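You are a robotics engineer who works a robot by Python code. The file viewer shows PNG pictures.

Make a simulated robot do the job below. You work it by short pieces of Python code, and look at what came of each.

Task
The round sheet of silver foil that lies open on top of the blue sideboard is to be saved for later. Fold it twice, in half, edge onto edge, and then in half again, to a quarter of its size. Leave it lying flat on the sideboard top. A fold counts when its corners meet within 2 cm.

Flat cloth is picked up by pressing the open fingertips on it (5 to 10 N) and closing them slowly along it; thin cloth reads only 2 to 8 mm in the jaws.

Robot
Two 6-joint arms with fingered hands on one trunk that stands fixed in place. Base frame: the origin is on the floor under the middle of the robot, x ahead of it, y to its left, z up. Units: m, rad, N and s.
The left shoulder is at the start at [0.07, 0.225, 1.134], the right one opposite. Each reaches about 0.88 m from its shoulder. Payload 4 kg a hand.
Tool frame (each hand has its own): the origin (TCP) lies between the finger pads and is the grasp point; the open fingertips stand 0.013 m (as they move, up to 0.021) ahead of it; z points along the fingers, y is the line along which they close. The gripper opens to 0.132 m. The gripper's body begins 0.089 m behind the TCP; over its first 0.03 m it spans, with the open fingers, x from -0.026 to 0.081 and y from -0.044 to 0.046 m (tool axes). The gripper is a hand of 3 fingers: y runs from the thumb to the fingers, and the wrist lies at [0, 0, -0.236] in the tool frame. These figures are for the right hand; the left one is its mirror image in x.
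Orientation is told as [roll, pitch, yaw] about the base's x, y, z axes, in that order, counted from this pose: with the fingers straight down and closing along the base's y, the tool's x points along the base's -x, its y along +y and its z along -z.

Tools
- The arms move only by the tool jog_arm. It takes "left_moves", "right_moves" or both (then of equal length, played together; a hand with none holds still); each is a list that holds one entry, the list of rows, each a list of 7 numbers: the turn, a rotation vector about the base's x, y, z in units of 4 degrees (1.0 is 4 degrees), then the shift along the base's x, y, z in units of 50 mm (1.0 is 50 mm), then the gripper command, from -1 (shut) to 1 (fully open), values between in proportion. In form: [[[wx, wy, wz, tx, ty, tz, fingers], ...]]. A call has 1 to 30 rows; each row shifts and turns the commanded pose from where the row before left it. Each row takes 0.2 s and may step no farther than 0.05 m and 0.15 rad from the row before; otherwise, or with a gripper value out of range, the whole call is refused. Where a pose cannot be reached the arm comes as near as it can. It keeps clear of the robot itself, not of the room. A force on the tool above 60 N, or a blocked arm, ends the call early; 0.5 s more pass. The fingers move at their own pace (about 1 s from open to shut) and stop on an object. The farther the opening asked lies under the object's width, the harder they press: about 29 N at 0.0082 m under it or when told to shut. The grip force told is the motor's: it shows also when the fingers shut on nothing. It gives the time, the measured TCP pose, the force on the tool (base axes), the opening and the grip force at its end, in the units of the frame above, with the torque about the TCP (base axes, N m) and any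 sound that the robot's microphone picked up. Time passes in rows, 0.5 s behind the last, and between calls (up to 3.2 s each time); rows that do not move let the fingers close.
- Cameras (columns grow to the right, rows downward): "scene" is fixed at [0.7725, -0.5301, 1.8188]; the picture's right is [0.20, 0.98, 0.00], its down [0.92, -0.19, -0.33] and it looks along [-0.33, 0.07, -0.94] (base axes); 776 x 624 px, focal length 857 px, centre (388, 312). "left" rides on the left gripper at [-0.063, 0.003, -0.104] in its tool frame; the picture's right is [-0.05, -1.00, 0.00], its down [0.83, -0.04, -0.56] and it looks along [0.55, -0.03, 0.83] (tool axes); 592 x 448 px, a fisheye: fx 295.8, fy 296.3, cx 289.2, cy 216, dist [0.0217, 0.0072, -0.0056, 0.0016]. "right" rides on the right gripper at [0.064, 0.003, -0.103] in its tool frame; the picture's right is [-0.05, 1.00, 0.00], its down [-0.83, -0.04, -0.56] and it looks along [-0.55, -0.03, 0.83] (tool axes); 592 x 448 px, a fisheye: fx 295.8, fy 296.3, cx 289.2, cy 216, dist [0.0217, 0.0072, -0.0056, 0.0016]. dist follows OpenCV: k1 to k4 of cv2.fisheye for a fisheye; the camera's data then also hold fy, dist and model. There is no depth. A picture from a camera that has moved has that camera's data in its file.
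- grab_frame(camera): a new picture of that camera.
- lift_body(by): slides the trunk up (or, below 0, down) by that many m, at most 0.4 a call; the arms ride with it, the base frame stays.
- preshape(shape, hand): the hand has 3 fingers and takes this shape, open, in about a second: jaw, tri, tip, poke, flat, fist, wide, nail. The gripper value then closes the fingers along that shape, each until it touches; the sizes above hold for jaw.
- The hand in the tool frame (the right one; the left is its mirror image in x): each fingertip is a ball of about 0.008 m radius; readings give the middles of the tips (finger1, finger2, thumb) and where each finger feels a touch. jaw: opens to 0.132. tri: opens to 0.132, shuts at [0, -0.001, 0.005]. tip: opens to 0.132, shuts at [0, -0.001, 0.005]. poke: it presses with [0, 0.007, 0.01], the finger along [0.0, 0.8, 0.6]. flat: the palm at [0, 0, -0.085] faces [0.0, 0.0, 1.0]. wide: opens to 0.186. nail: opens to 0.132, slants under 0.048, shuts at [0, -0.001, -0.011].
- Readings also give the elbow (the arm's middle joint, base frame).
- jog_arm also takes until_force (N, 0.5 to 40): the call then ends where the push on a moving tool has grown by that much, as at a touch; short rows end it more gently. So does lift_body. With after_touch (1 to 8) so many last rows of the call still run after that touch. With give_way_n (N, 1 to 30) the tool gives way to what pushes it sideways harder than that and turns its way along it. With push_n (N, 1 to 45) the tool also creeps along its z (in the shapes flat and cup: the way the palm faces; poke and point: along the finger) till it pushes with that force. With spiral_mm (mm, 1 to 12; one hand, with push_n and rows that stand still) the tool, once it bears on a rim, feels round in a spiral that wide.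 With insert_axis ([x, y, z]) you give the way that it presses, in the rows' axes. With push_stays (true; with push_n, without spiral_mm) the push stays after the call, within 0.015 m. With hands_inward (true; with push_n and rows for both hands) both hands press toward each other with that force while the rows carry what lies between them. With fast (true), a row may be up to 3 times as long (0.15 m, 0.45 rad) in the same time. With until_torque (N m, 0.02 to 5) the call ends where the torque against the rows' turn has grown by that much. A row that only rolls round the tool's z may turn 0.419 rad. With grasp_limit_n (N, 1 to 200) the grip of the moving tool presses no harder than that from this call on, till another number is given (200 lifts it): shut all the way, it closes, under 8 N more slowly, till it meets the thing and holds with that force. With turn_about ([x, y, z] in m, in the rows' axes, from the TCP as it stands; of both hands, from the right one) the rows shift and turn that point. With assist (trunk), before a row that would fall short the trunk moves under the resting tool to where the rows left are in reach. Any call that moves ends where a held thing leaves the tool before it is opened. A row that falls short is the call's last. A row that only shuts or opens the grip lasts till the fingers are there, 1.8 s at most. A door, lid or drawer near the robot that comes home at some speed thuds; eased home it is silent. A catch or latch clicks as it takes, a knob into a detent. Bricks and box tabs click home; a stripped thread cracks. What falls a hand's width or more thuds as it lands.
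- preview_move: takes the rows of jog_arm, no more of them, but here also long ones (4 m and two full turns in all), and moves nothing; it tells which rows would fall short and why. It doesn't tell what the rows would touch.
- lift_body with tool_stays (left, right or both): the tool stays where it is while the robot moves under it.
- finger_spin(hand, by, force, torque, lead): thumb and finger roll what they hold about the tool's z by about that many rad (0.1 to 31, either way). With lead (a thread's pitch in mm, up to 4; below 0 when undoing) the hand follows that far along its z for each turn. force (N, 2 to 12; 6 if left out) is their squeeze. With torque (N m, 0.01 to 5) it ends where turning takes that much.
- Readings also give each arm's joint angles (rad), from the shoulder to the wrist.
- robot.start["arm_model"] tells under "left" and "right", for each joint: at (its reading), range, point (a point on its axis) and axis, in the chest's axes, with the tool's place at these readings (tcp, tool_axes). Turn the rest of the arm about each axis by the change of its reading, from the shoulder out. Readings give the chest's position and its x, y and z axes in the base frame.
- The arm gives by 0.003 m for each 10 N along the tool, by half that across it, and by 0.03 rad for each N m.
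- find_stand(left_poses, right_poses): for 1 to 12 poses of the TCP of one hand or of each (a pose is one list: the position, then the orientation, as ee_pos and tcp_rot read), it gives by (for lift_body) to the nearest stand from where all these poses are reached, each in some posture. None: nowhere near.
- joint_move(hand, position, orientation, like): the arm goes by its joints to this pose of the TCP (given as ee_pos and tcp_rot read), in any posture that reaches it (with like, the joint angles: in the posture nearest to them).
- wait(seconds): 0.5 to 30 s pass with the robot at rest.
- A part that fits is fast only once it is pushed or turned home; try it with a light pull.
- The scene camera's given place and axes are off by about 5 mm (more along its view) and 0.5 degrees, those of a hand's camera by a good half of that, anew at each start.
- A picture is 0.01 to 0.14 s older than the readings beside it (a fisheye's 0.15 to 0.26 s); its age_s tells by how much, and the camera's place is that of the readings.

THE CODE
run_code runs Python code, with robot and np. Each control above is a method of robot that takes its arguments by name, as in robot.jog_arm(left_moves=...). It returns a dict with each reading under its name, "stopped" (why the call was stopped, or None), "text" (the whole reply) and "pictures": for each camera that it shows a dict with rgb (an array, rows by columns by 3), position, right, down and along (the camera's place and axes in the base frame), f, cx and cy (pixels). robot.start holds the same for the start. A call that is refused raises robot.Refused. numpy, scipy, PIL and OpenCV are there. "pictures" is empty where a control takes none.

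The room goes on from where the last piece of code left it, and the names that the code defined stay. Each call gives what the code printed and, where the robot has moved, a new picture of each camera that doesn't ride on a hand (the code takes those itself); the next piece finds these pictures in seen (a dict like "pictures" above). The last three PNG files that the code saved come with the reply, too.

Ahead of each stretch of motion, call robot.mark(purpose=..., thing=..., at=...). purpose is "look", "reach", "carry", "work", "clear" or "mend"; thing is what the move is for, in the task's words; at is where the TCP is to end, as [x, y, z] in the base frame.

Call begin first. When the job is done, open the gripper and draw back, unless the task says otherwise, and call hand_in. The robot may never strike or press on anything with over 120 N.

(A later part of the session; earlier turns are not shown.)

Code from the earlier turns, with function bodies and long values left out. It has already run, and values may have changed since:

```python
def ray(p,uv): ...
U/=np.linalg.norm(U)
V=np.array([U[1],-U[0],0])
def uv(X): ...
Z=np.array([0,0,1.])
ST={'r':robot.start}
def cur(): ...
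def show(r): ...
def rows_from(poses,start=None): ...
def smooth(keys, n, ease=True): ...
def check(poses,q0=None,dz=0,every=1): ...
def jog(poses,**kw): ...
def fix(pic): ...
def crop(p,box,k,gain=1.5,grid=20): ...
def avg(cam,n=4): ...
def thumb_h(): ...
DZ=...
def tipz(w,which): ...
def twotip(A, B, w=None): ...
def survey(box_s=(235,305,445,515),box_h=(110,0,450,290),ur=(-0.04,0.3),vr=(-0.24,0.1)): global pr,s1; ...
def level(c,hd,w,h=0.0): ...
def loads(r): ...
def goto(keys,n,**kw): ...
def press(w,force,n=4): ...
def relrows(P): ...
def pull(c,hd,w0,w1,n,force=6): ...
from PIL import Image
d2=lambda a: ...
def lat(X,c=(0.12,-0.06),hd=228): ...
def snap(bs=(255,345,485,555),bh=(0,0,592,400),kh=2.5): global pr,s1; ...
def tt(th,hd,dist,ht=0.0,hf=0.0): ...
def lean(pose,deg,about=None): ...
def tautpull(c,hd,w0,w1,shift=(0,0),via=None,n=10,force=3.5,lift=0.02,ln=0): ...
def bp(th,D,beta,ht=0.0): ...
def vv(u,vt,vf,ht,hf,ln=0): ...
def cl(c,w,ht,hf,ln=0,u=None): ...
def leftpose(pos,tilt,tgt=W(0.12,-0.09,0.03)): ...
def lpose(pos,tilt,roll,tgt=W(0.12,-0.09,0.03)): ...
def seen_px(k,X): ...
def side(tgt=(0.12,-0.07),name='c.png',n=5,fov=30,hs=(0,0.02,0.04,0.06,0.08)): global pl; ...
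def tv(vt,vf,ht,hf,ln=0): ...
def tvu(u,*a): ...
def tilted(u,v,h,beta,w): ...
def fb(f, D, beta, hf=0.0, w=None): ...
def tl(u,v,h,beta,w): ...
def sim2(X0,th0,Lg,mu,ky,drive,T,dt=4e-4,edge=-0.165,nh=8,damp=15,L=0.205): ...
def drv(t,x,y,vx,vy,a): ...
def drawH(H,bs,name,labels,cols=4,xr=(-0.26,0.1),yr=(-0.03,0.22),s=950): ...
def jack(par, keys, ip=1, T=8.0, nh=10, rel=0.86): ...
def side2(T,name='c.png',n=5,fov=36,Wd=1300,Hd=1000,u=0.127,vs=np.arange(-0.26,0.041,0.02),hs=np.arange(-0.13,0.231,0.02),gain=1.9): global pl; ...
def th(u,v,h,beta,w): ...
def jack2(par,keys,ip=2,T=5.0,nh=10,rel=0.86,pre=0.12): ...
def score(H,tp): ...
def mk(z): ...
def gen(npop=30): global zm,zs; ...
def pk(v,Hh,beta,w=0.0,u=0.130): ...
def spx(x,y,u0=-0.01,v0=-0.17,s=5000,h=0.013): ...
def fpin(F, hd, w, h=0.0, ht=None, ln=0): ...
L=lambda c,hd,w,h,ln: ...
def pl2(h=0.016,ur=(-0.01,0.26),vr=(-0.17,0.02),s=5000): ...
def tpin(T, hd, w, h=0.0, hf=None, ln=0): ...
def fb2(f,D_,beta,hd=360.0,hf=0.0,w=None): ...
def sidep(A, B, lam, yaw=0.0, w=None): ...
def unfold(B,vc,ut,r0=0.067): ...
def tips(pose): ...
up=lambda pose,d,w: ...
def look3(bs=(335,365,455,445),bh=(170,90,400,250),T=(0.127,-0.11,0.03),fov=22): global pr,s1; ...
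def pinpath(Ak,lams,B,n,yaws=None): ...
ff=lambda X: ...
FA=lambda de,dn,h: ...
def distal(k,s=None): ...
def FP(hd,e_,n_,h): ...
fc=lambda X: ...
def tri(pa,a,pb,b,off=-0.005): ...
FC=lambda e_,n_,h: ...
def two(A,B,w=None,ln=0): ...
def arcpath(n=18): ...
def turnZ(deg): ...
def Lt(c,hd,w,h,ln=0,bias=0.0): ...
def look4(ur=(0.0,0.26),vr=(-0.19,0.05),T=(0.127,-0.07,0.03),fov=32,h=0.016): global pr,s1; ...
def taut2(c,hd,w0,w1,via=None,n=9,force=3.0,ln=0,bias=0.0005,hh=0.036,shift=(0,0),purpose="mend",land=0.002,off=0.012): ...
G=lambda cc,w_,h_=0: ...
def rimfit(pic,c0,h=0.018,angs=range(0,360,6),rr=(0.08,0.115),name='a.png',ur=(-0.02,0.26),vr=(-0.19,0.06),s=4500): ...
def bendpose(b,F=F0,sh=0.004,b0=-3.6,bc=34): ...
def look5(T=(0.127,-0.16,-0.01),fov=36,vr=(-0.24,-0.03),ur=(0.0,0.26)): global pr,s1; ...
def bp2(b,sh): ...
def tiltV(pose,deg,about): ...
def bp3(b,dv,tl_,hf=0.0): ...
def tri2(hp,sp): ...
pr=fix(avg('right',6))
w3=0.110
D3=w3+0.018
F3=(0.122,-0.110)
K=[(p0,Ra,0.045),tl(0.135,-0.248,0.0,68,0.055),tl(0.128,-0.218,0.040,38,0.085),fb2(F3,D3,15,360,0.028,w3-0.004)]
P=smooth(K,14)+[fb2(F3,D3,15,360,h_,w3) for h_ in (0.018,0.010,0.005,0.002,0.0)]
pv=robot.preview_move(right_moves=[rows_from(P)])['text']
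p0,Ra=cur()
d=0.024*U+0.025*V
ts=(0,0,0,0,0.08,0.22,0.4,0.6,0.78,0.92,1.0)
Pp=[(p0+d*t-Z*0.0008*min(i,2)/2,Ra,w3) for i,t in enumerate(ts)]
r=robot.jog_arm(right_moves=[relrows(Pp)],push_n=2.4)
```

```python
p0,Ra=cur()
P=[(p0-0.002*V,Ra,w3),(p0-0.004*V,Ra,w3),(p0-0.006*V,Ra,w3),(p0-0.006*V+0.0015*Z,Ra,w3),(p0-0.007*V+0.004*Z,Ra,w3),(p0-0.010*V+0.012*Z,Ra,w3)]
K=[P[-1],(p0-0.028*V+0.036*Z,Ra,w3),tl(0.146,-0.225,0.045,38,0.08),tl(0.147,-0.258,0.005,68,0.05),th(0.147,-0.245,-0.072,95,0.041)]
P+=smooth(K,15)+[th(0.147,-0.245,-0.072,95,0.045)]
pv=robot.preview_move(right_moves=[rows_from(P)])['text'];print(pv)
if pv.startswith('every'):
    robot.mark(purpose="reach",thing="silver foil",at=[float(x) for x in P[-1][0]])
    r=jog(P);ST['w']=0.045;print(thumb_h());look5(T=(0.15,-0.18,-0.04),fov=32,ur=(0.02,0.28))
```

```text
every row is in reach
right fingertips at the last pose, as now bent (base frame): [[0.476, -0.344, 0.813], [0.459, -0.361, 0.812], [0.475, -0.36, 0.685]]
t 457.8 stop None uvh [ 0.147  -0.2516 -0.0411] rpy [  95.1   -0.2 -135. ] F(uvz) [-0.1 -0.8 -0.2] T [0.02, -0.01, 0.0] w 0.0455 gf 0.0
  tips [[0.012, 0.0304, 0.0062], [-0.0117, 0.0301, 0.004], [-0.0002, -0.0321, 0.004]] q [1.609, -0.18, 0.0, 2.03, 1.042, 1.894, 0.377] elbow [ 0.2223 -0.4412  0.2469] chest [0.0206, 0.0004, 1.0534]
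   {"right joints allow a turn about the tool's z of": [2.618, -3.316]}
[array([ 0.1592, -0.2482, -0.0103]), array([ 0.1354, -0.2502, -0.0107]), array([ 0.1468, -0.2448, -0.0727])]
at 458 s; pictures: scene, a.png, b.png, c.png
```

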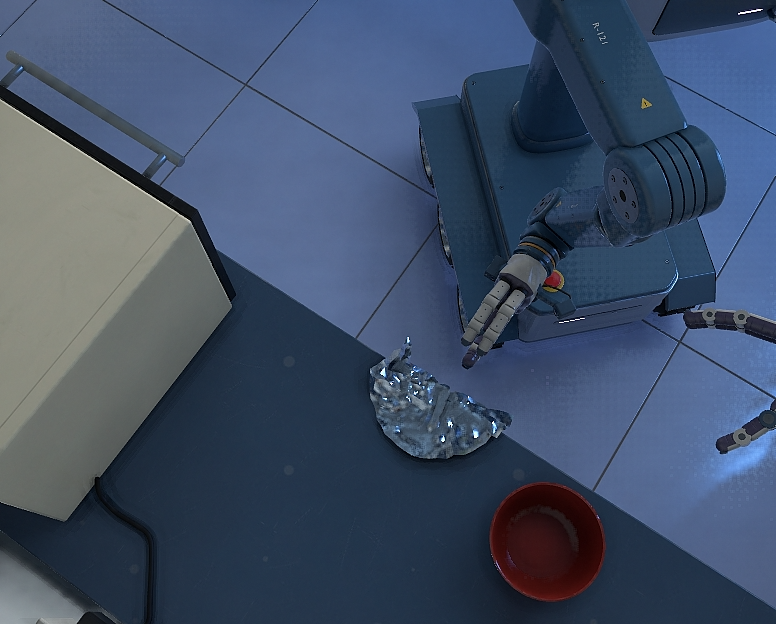

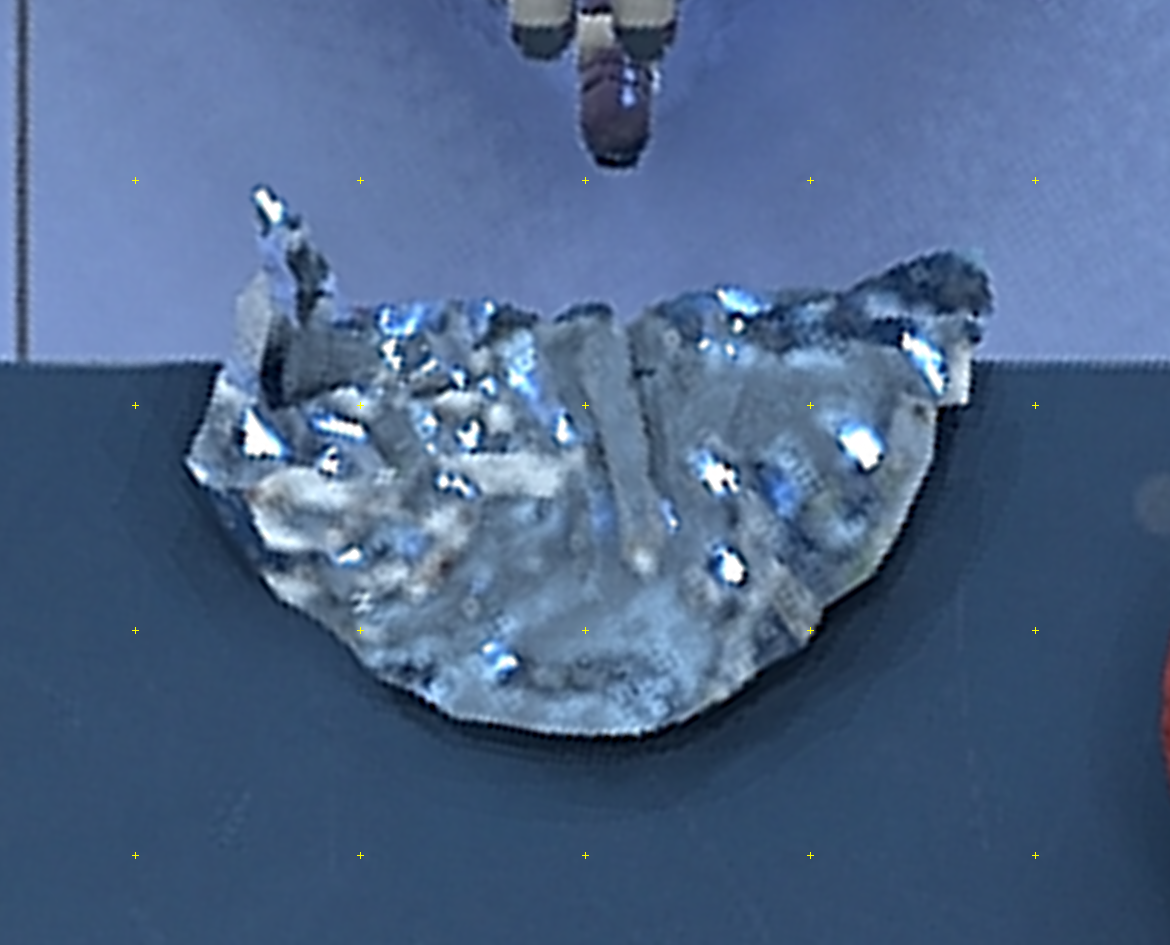

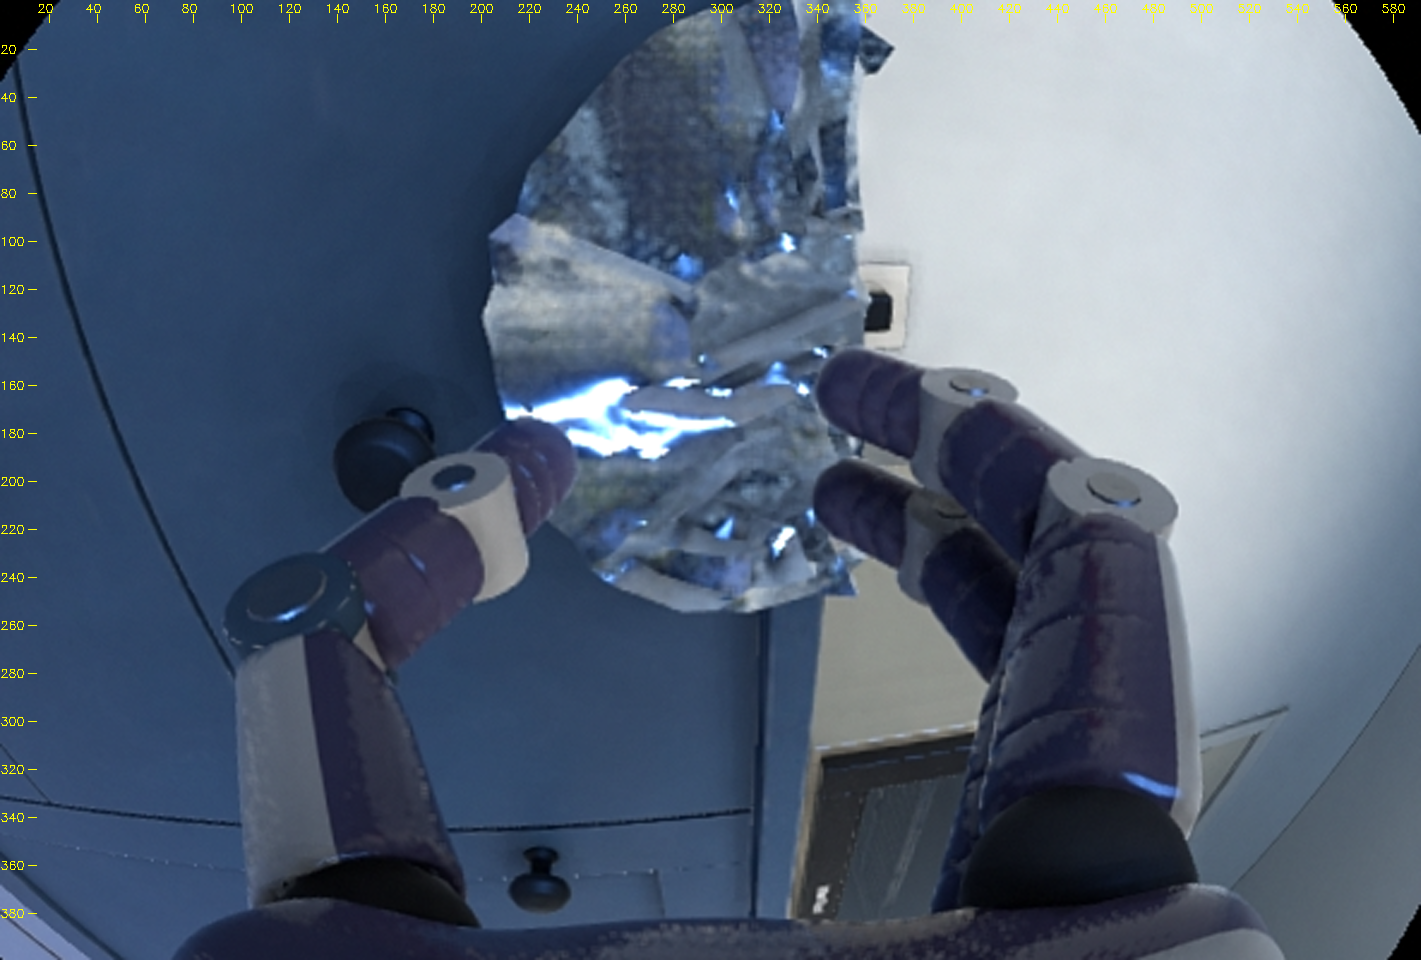

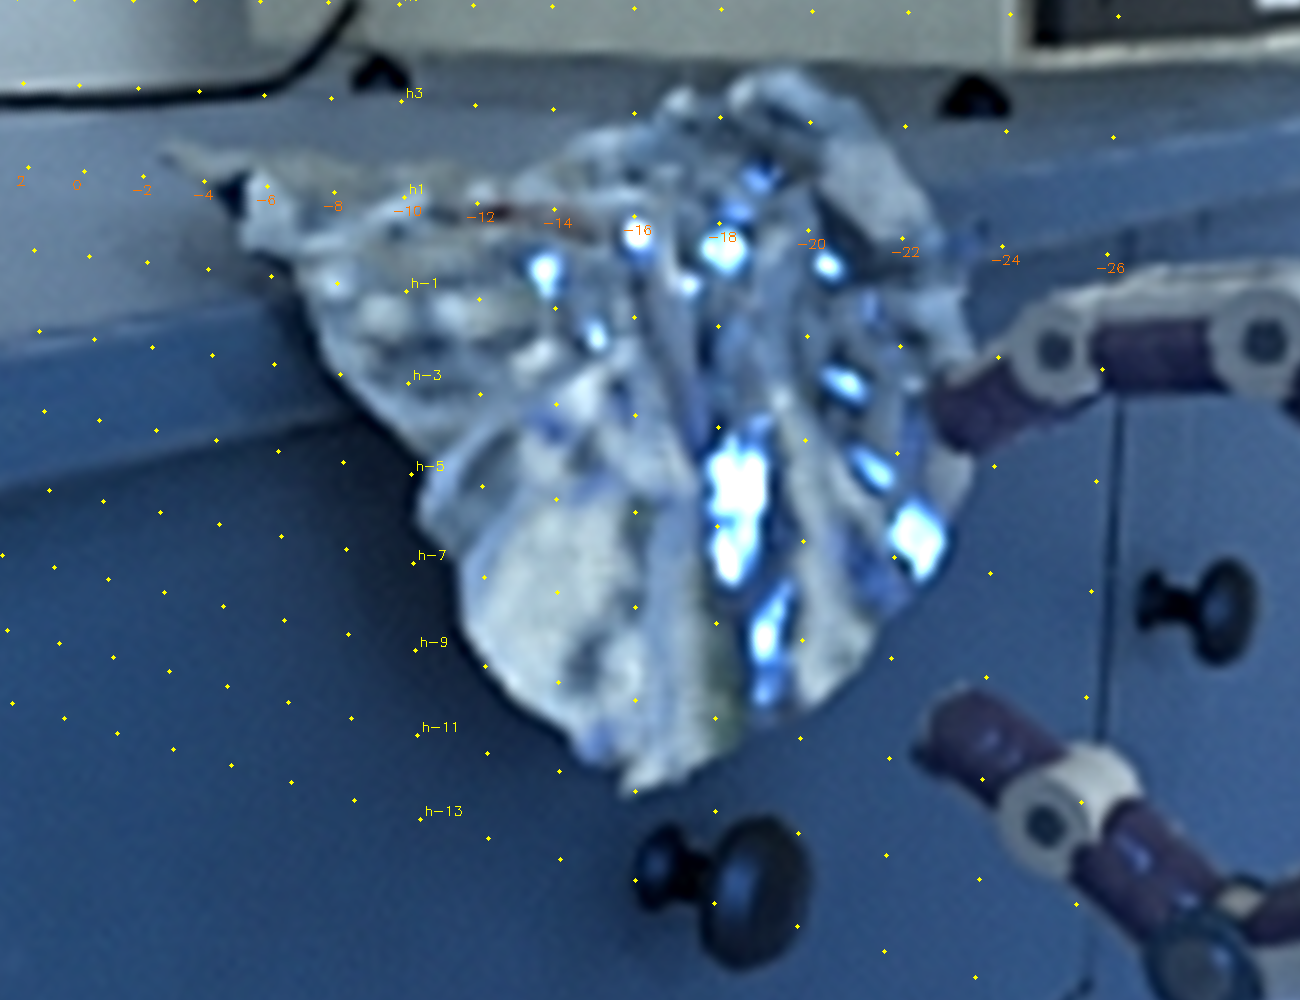

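```python
print('thumb',tri2((220,191),(965,733)),thumb_h()[2])
print('f1',tri2((356,162),(972,412)),thumb_h()[0])
for nm,a,b in (('notch',(204,97),(625,796)),('rim2',(201,131),(690,778)),('rim3',(206,155),(745,742)),('rim4',(210,173),(785,722)),('rim5',(225,212),(868,660)),('knobbase',(169,180),(660,868)),('knobhead',(160,193),(752,892)),('crease',(355,124),(637,235)),('crease2',(342,146),(688,285))):
    print(nm,tri2(a,b))
```

```text
thumb (array([ 0.1507, -0.2482, -0.0715]), array([ 0.151 , -0.2482, -0.0722])) [ 0.1468 -0.2448 -0.0727]
f1 (array([ 0.1593, -0.2496, -0.0162]), array([ 0.158 , -0.251 , -0.0135])) [ 0.1592 -0.2482 -0.0103]
notch (array([ 0.1813, -0.1971, -0.0823]), array([ 0.1824, -0.1975, -0.0853]))
rim2 (array([ 0.1631, -0.1984, -0.0865]), array([ 0.1634, -0.1986, -0.0875]))
rim3 (array([ 0.15  , -0.2017, -0.0852]), array([ 0.1495, -0.2016, -0.0839]))
rim4 (array([ 0.14  , -0.2041, -0.0843]), array([ 0.1393, -0.204 , -0.0823]))
rim5 (array([ 0.1159, -0.2077, -0.0791]), array([ 0.1146, -0.2078, -0.0757]))
knobbase (array([ 0.1195, -0.161 , -0.1261]), array([ 0.1204, -0.1616, -0.129 ]))
knobhead (array([ 0.1219, -0.1857, -0.1251]), array([ 0.1227, -0.1863, -0.1275]))
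crease (array([ 0.1539, -0.1762,  0.0053]), array([ 0.1517, -0.1783,  0.0101]))
crease2 (array([ 0.1404, -0.1794, -0.0038]), array([ 0.1388, -0.1809, -0.0004]))
at 458 s; pictures: none, as the robot has not moved
```

```python
p0,Ra=cur();uh=0.149;wh=0.058
K=[(p0,Ra,0.045),th(uh,-0.234,-0.088,97,wh),th(uh,-0.215,-0.103,98,wh),th(uh,-0.190,-0.099,98,wh),th(uh,-0.184,-0.088,98,wh)]
P=smooth(K,11)
pv=robot.preview_move(right_moves=[rows_from(P)])['text'];print(pv)
if pv.startswith('every'):
    robot.mark(purpose="reach",thing="silver foil",at=[float(x) for x in P[-1][0]])
    r=jog(P,until_force=6);ST['w']=wh;print(thumb_h());look5(T=(0.15,-0.18,-0.04),fov=32,ur=(0.02,0.28))
```

```text
every row is in reach
right fingertips at the last pose, as now bent (base frame): [[0.52, -0.386, 0.769], [0.503, -0.403, 0.769], [0.517, -0.4, 0.707]]
t 461.4 stop None uvh [ 0.1491 -0.1933 -0.0514] rpy [  98.1   -0.2 -135.3] F(uvz) [0.4 0.2 0.4] T [-0.01, -0.01, 0.03] w 0.0582 gf 0.0
  tips [[0.0114, 0.0366, 0.005], [-0.0115, 0.0368, 0.0051], [0.0004, -0.0375, 0.0043]] q [1.574, 0.005, 0.0, 1.859, 0.841, 1.92, 0.223] elbow [ 0.1821 -0.3949  0.2375] chest [0.0207, 0.0002, 1.0534]
   {"right joints allow a turn about the tool's z of": [2.793, -3.142]}
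[array([ 0.1607, -0.1935, -0.0145]), array([ 0.1378, -0.1934, -0.0142]), array([ 0.1494, -0.1837, -0.0879])]
at 462 s; pictures: scene, a.png, b.png, c.png
```

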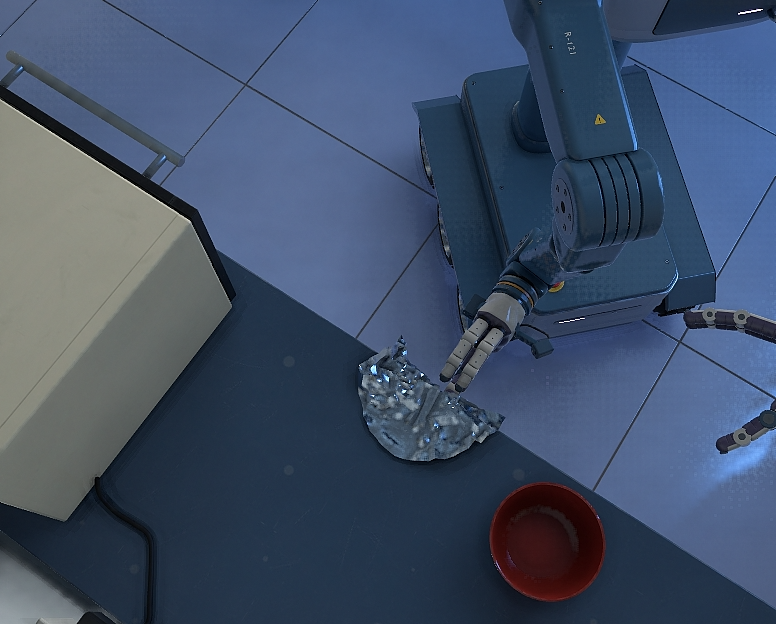

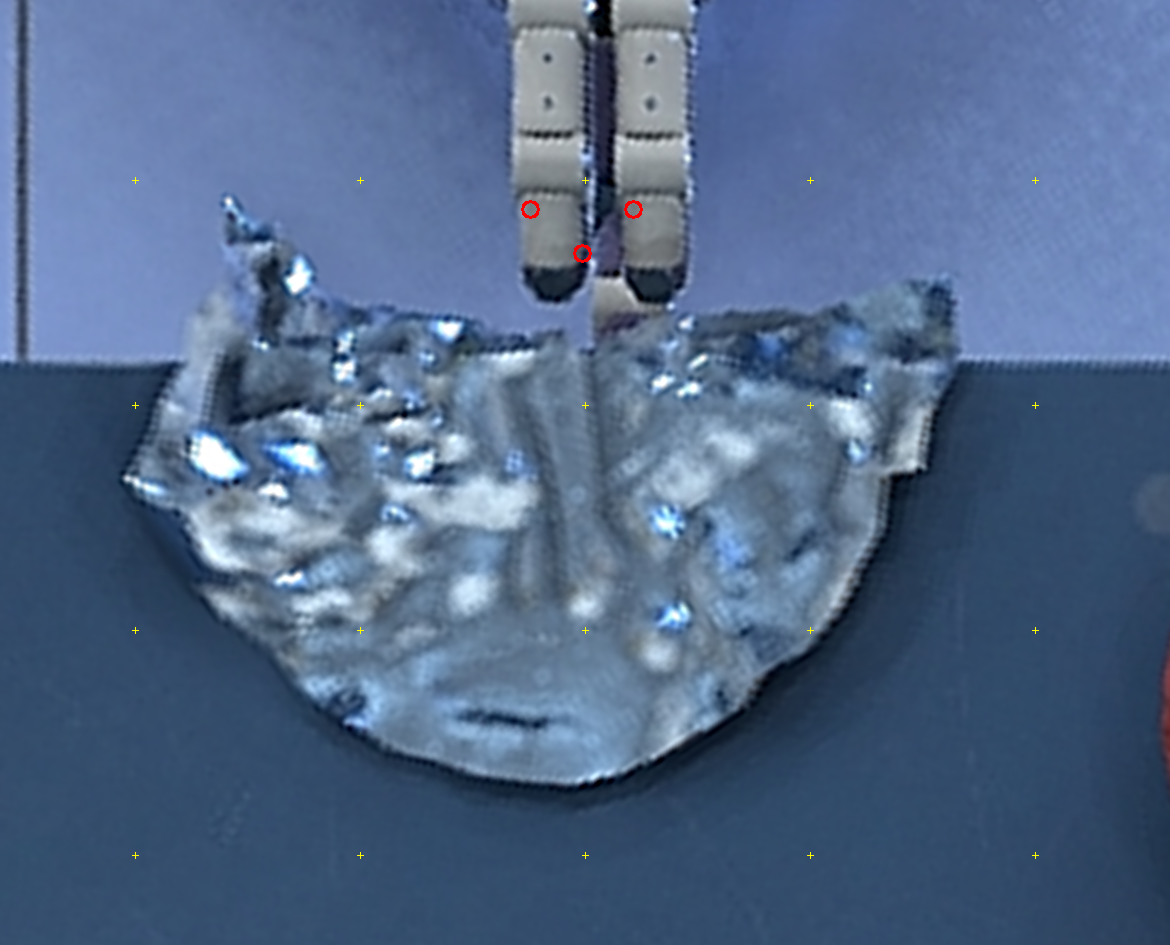

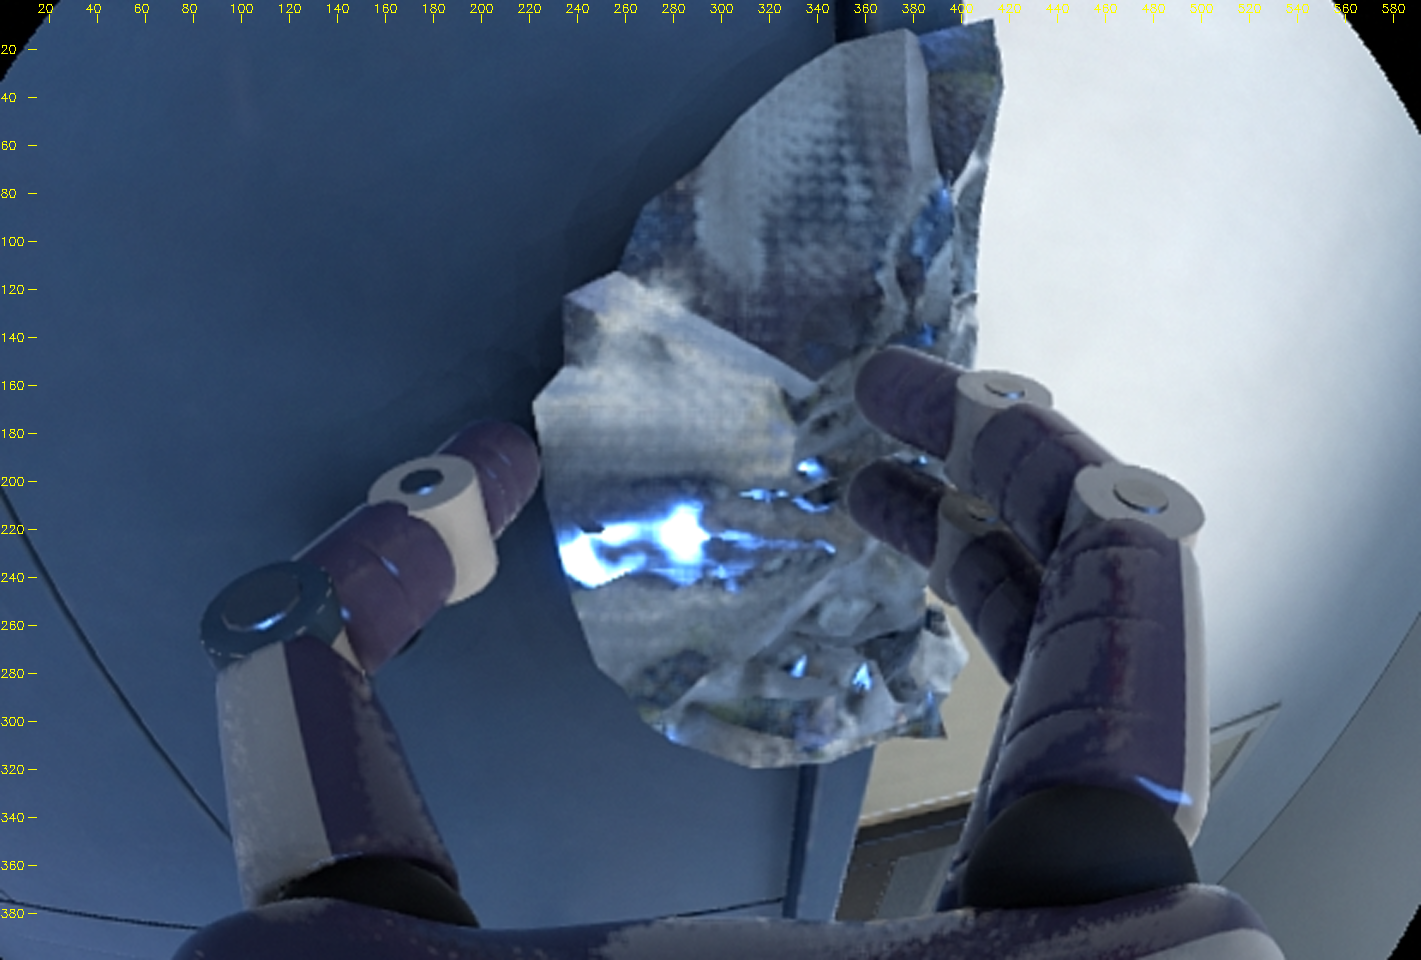

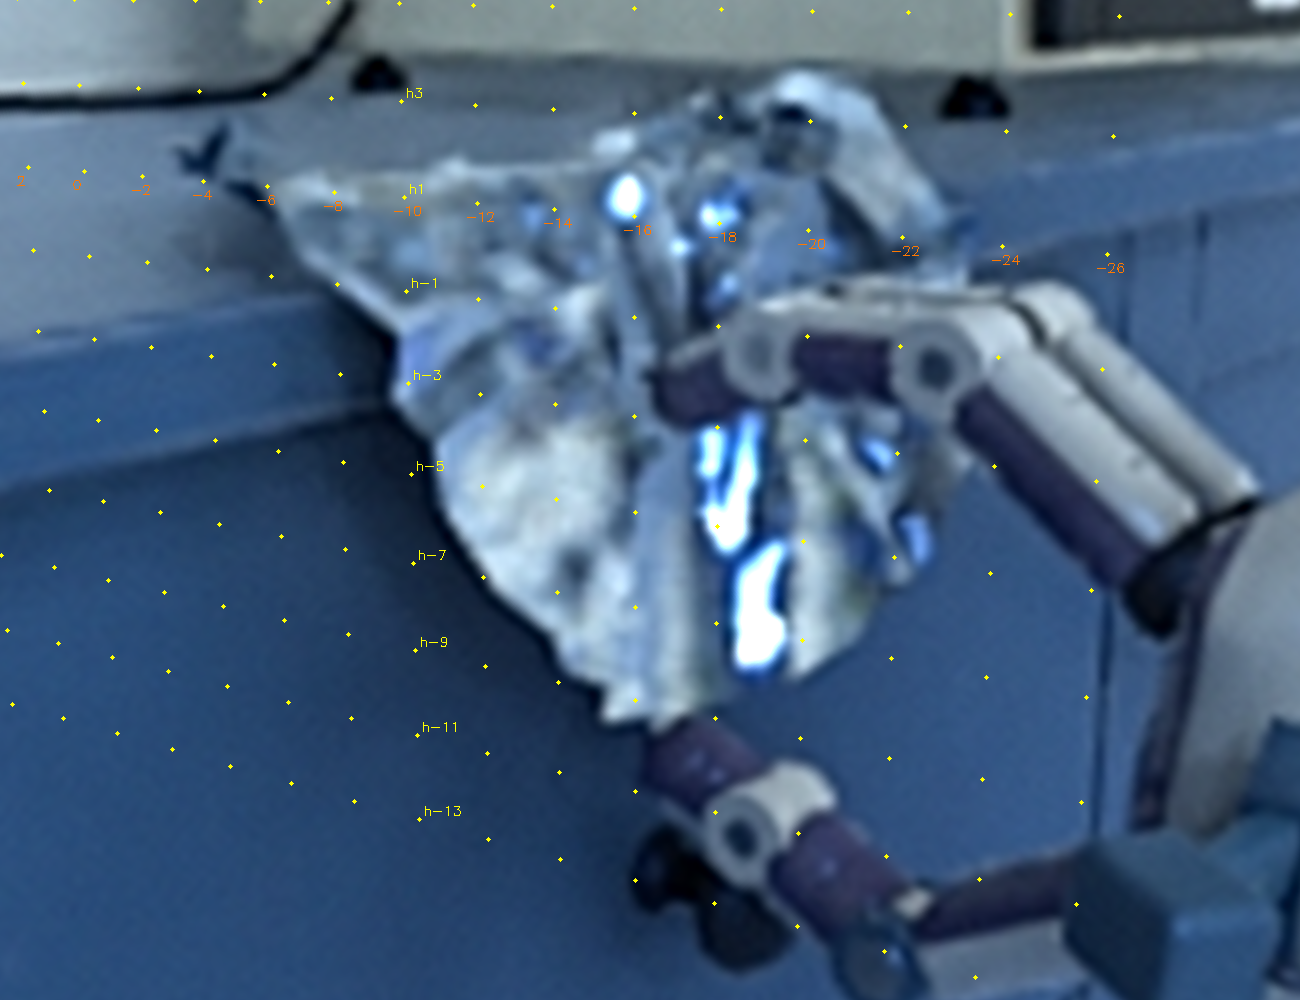

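```python
look5(T=(0.14,-0.18,-0.04),fov=32)
print(tips((cur()[0],cur()[1],0.058)))
```

```text
[array([ 0.1613, -0.1937, -0.0131]), array([ 0.1373, -0.1936, -0.013 ]), array([ 0.149 , -0.1843, -0.0885])]
at 462 s; pictures: a.png, b.png, c.png
```

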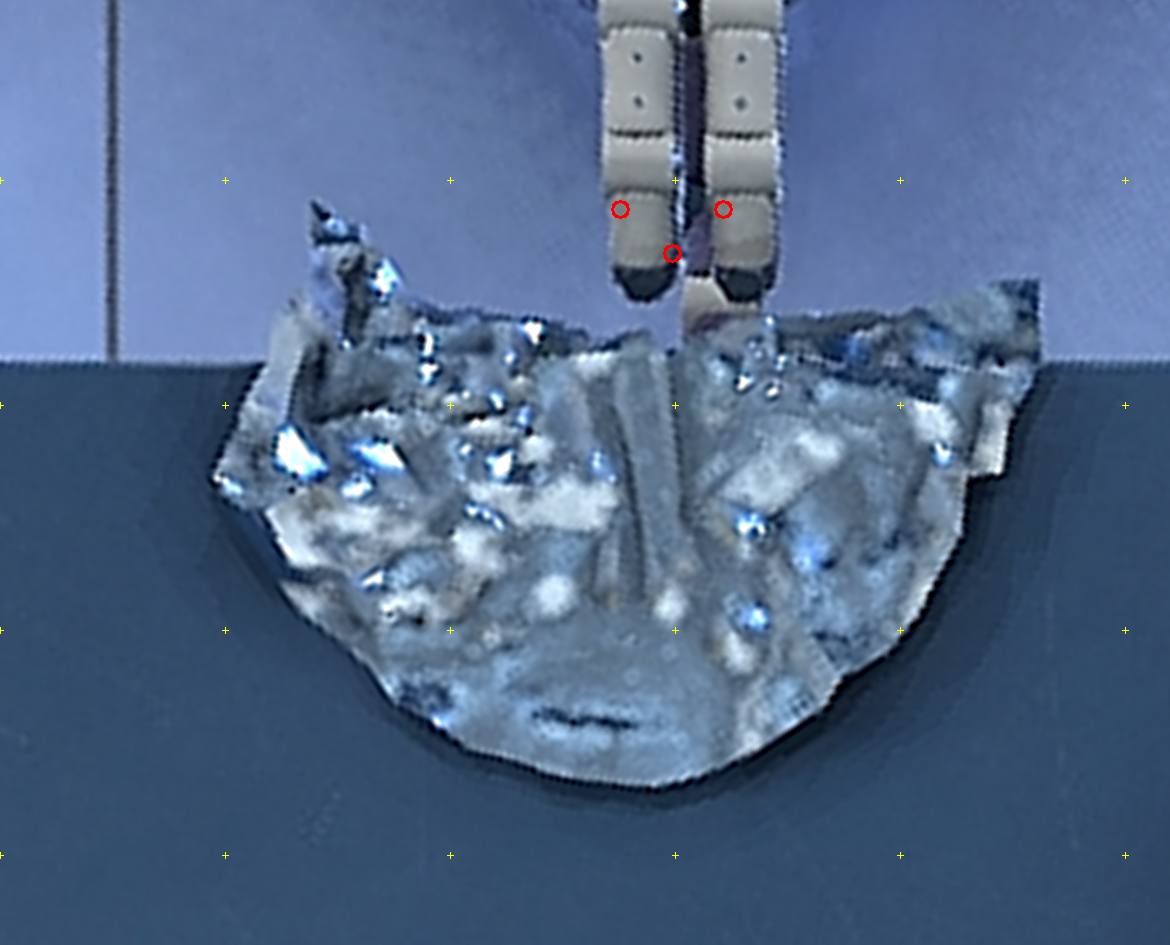

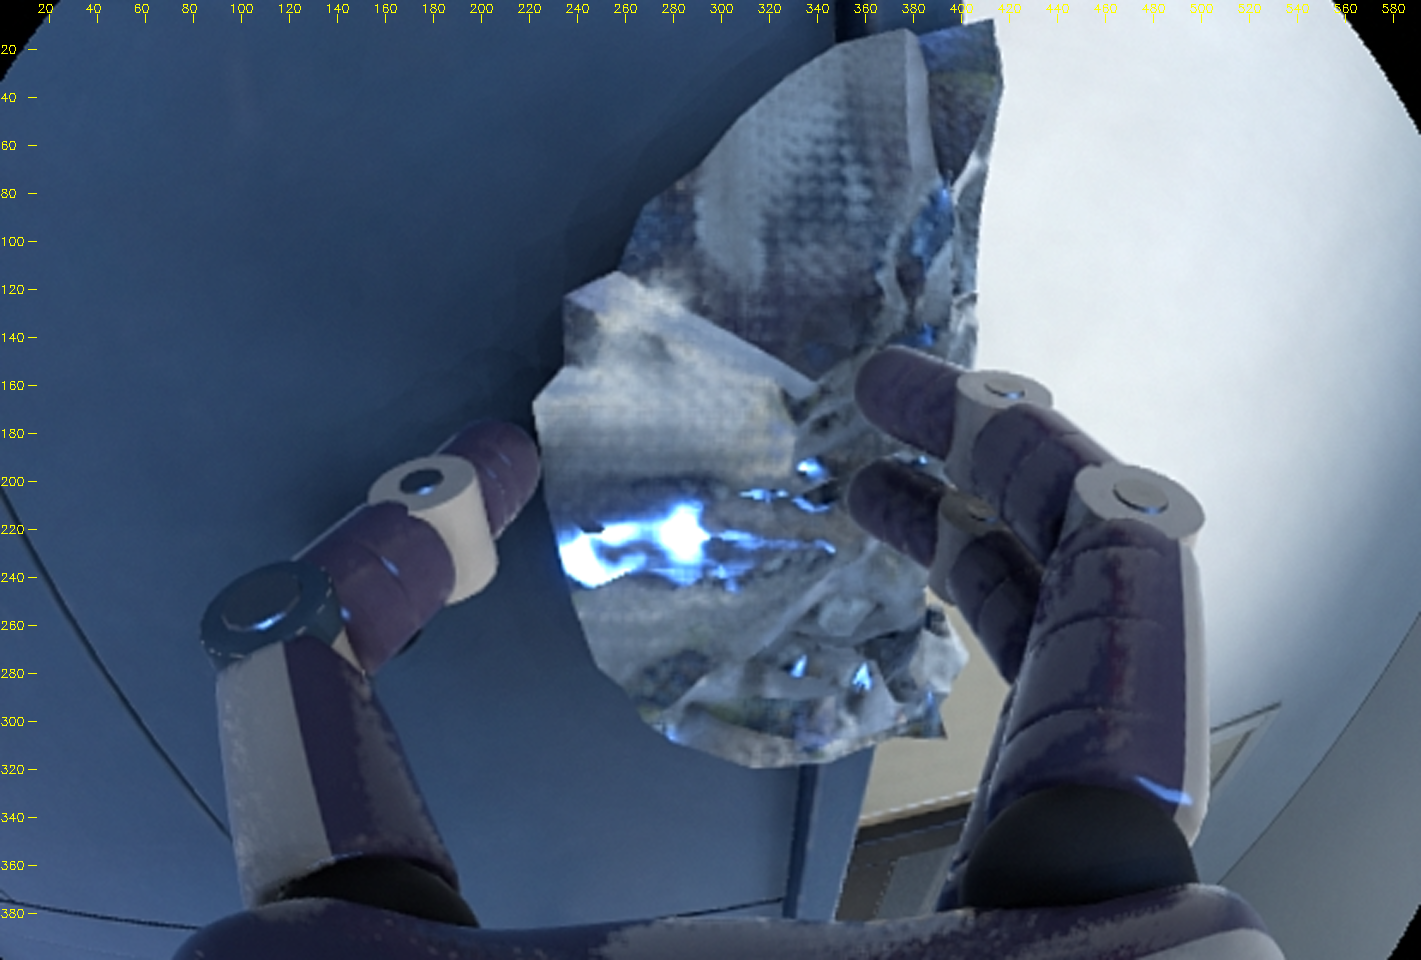

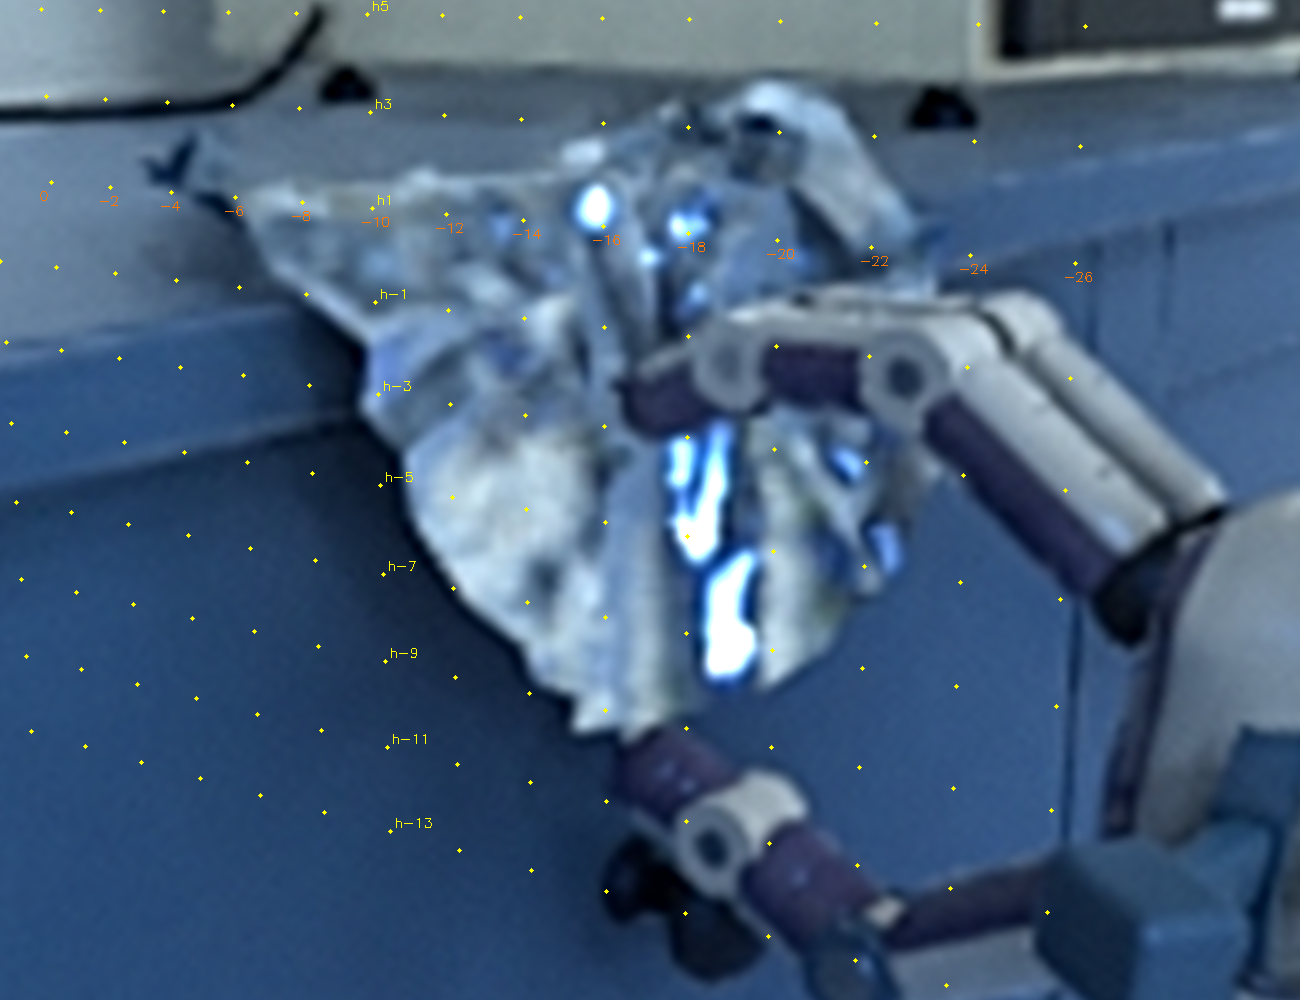

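```python
robot.mark(purpose="reach",thing="hanging half of the foil",at=list(map(float,th(0.151,-0.171,-0.095,98,0.058)[0])))
P=[th(0.149+0.002*t,-0.184-0.001*t,-0.088-0.015*t,98,0.058) for t in np.linspace(0,1,5)]
check(P,dz=DZ,every=4)
r=robot.jog_arm(right_moves=[relrows(P)],until_force=3);show(r)
look5(T=(0.14,-0.18,-0.04),fov=32)
print(tips((cur()[0],cur()[1],0.058)))
```

```text
0 [ 0.149  -0.1932 -0.0509] [1.58 0.   1.86 0.84 1.92 0.23] err 0.0 0.0 elb [ 0.2  -0.38  0.23] wr [ 0.15 -0.43 -0.08] oven 0.325
4 [ 0.151  -0.1942 -0.0659] [ 1.53 -0.    1.81  0.85  1.91  0.22] err 0.0 0.0 elb [ 0.2  -0.38  0.21] wr [ 0.15 -0.43 -0.1 ] oven 0.331
t 462.9 stop None uvh [ 0.1513 -0.194  -0.0664] rpy [  98.1   -0.2 -135.3] F(uvz) [ 0.2 -0.4  0.6] T [0.04, -0.03, 0.0] w 0.0582 gf 0.2
  tips [[0.0114, 0.0366, 0.005], [-0.0115, 0.0368, 0.0051], [0.0004, -0.0375, 0.0043]] q [1.527, 0.0, 0.0, 1.799, 0.843, 1.911, 0.216] elbow [ 0.1812 -0.3967  0.2213] chest [0.0207, 0.0003, 1.0534]
   {"right joints allow a turn about the tool's z of": [2.793, -3.142]}
[array([ 0.1635, -0.1945, -0.0281]), array([ 0.1395, -0.1944, -0.028 ]), array([ 0.1512, -0.1851, -0.1035])]
at 463 s; pictures: scene, a.png, b.png, c.png
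```

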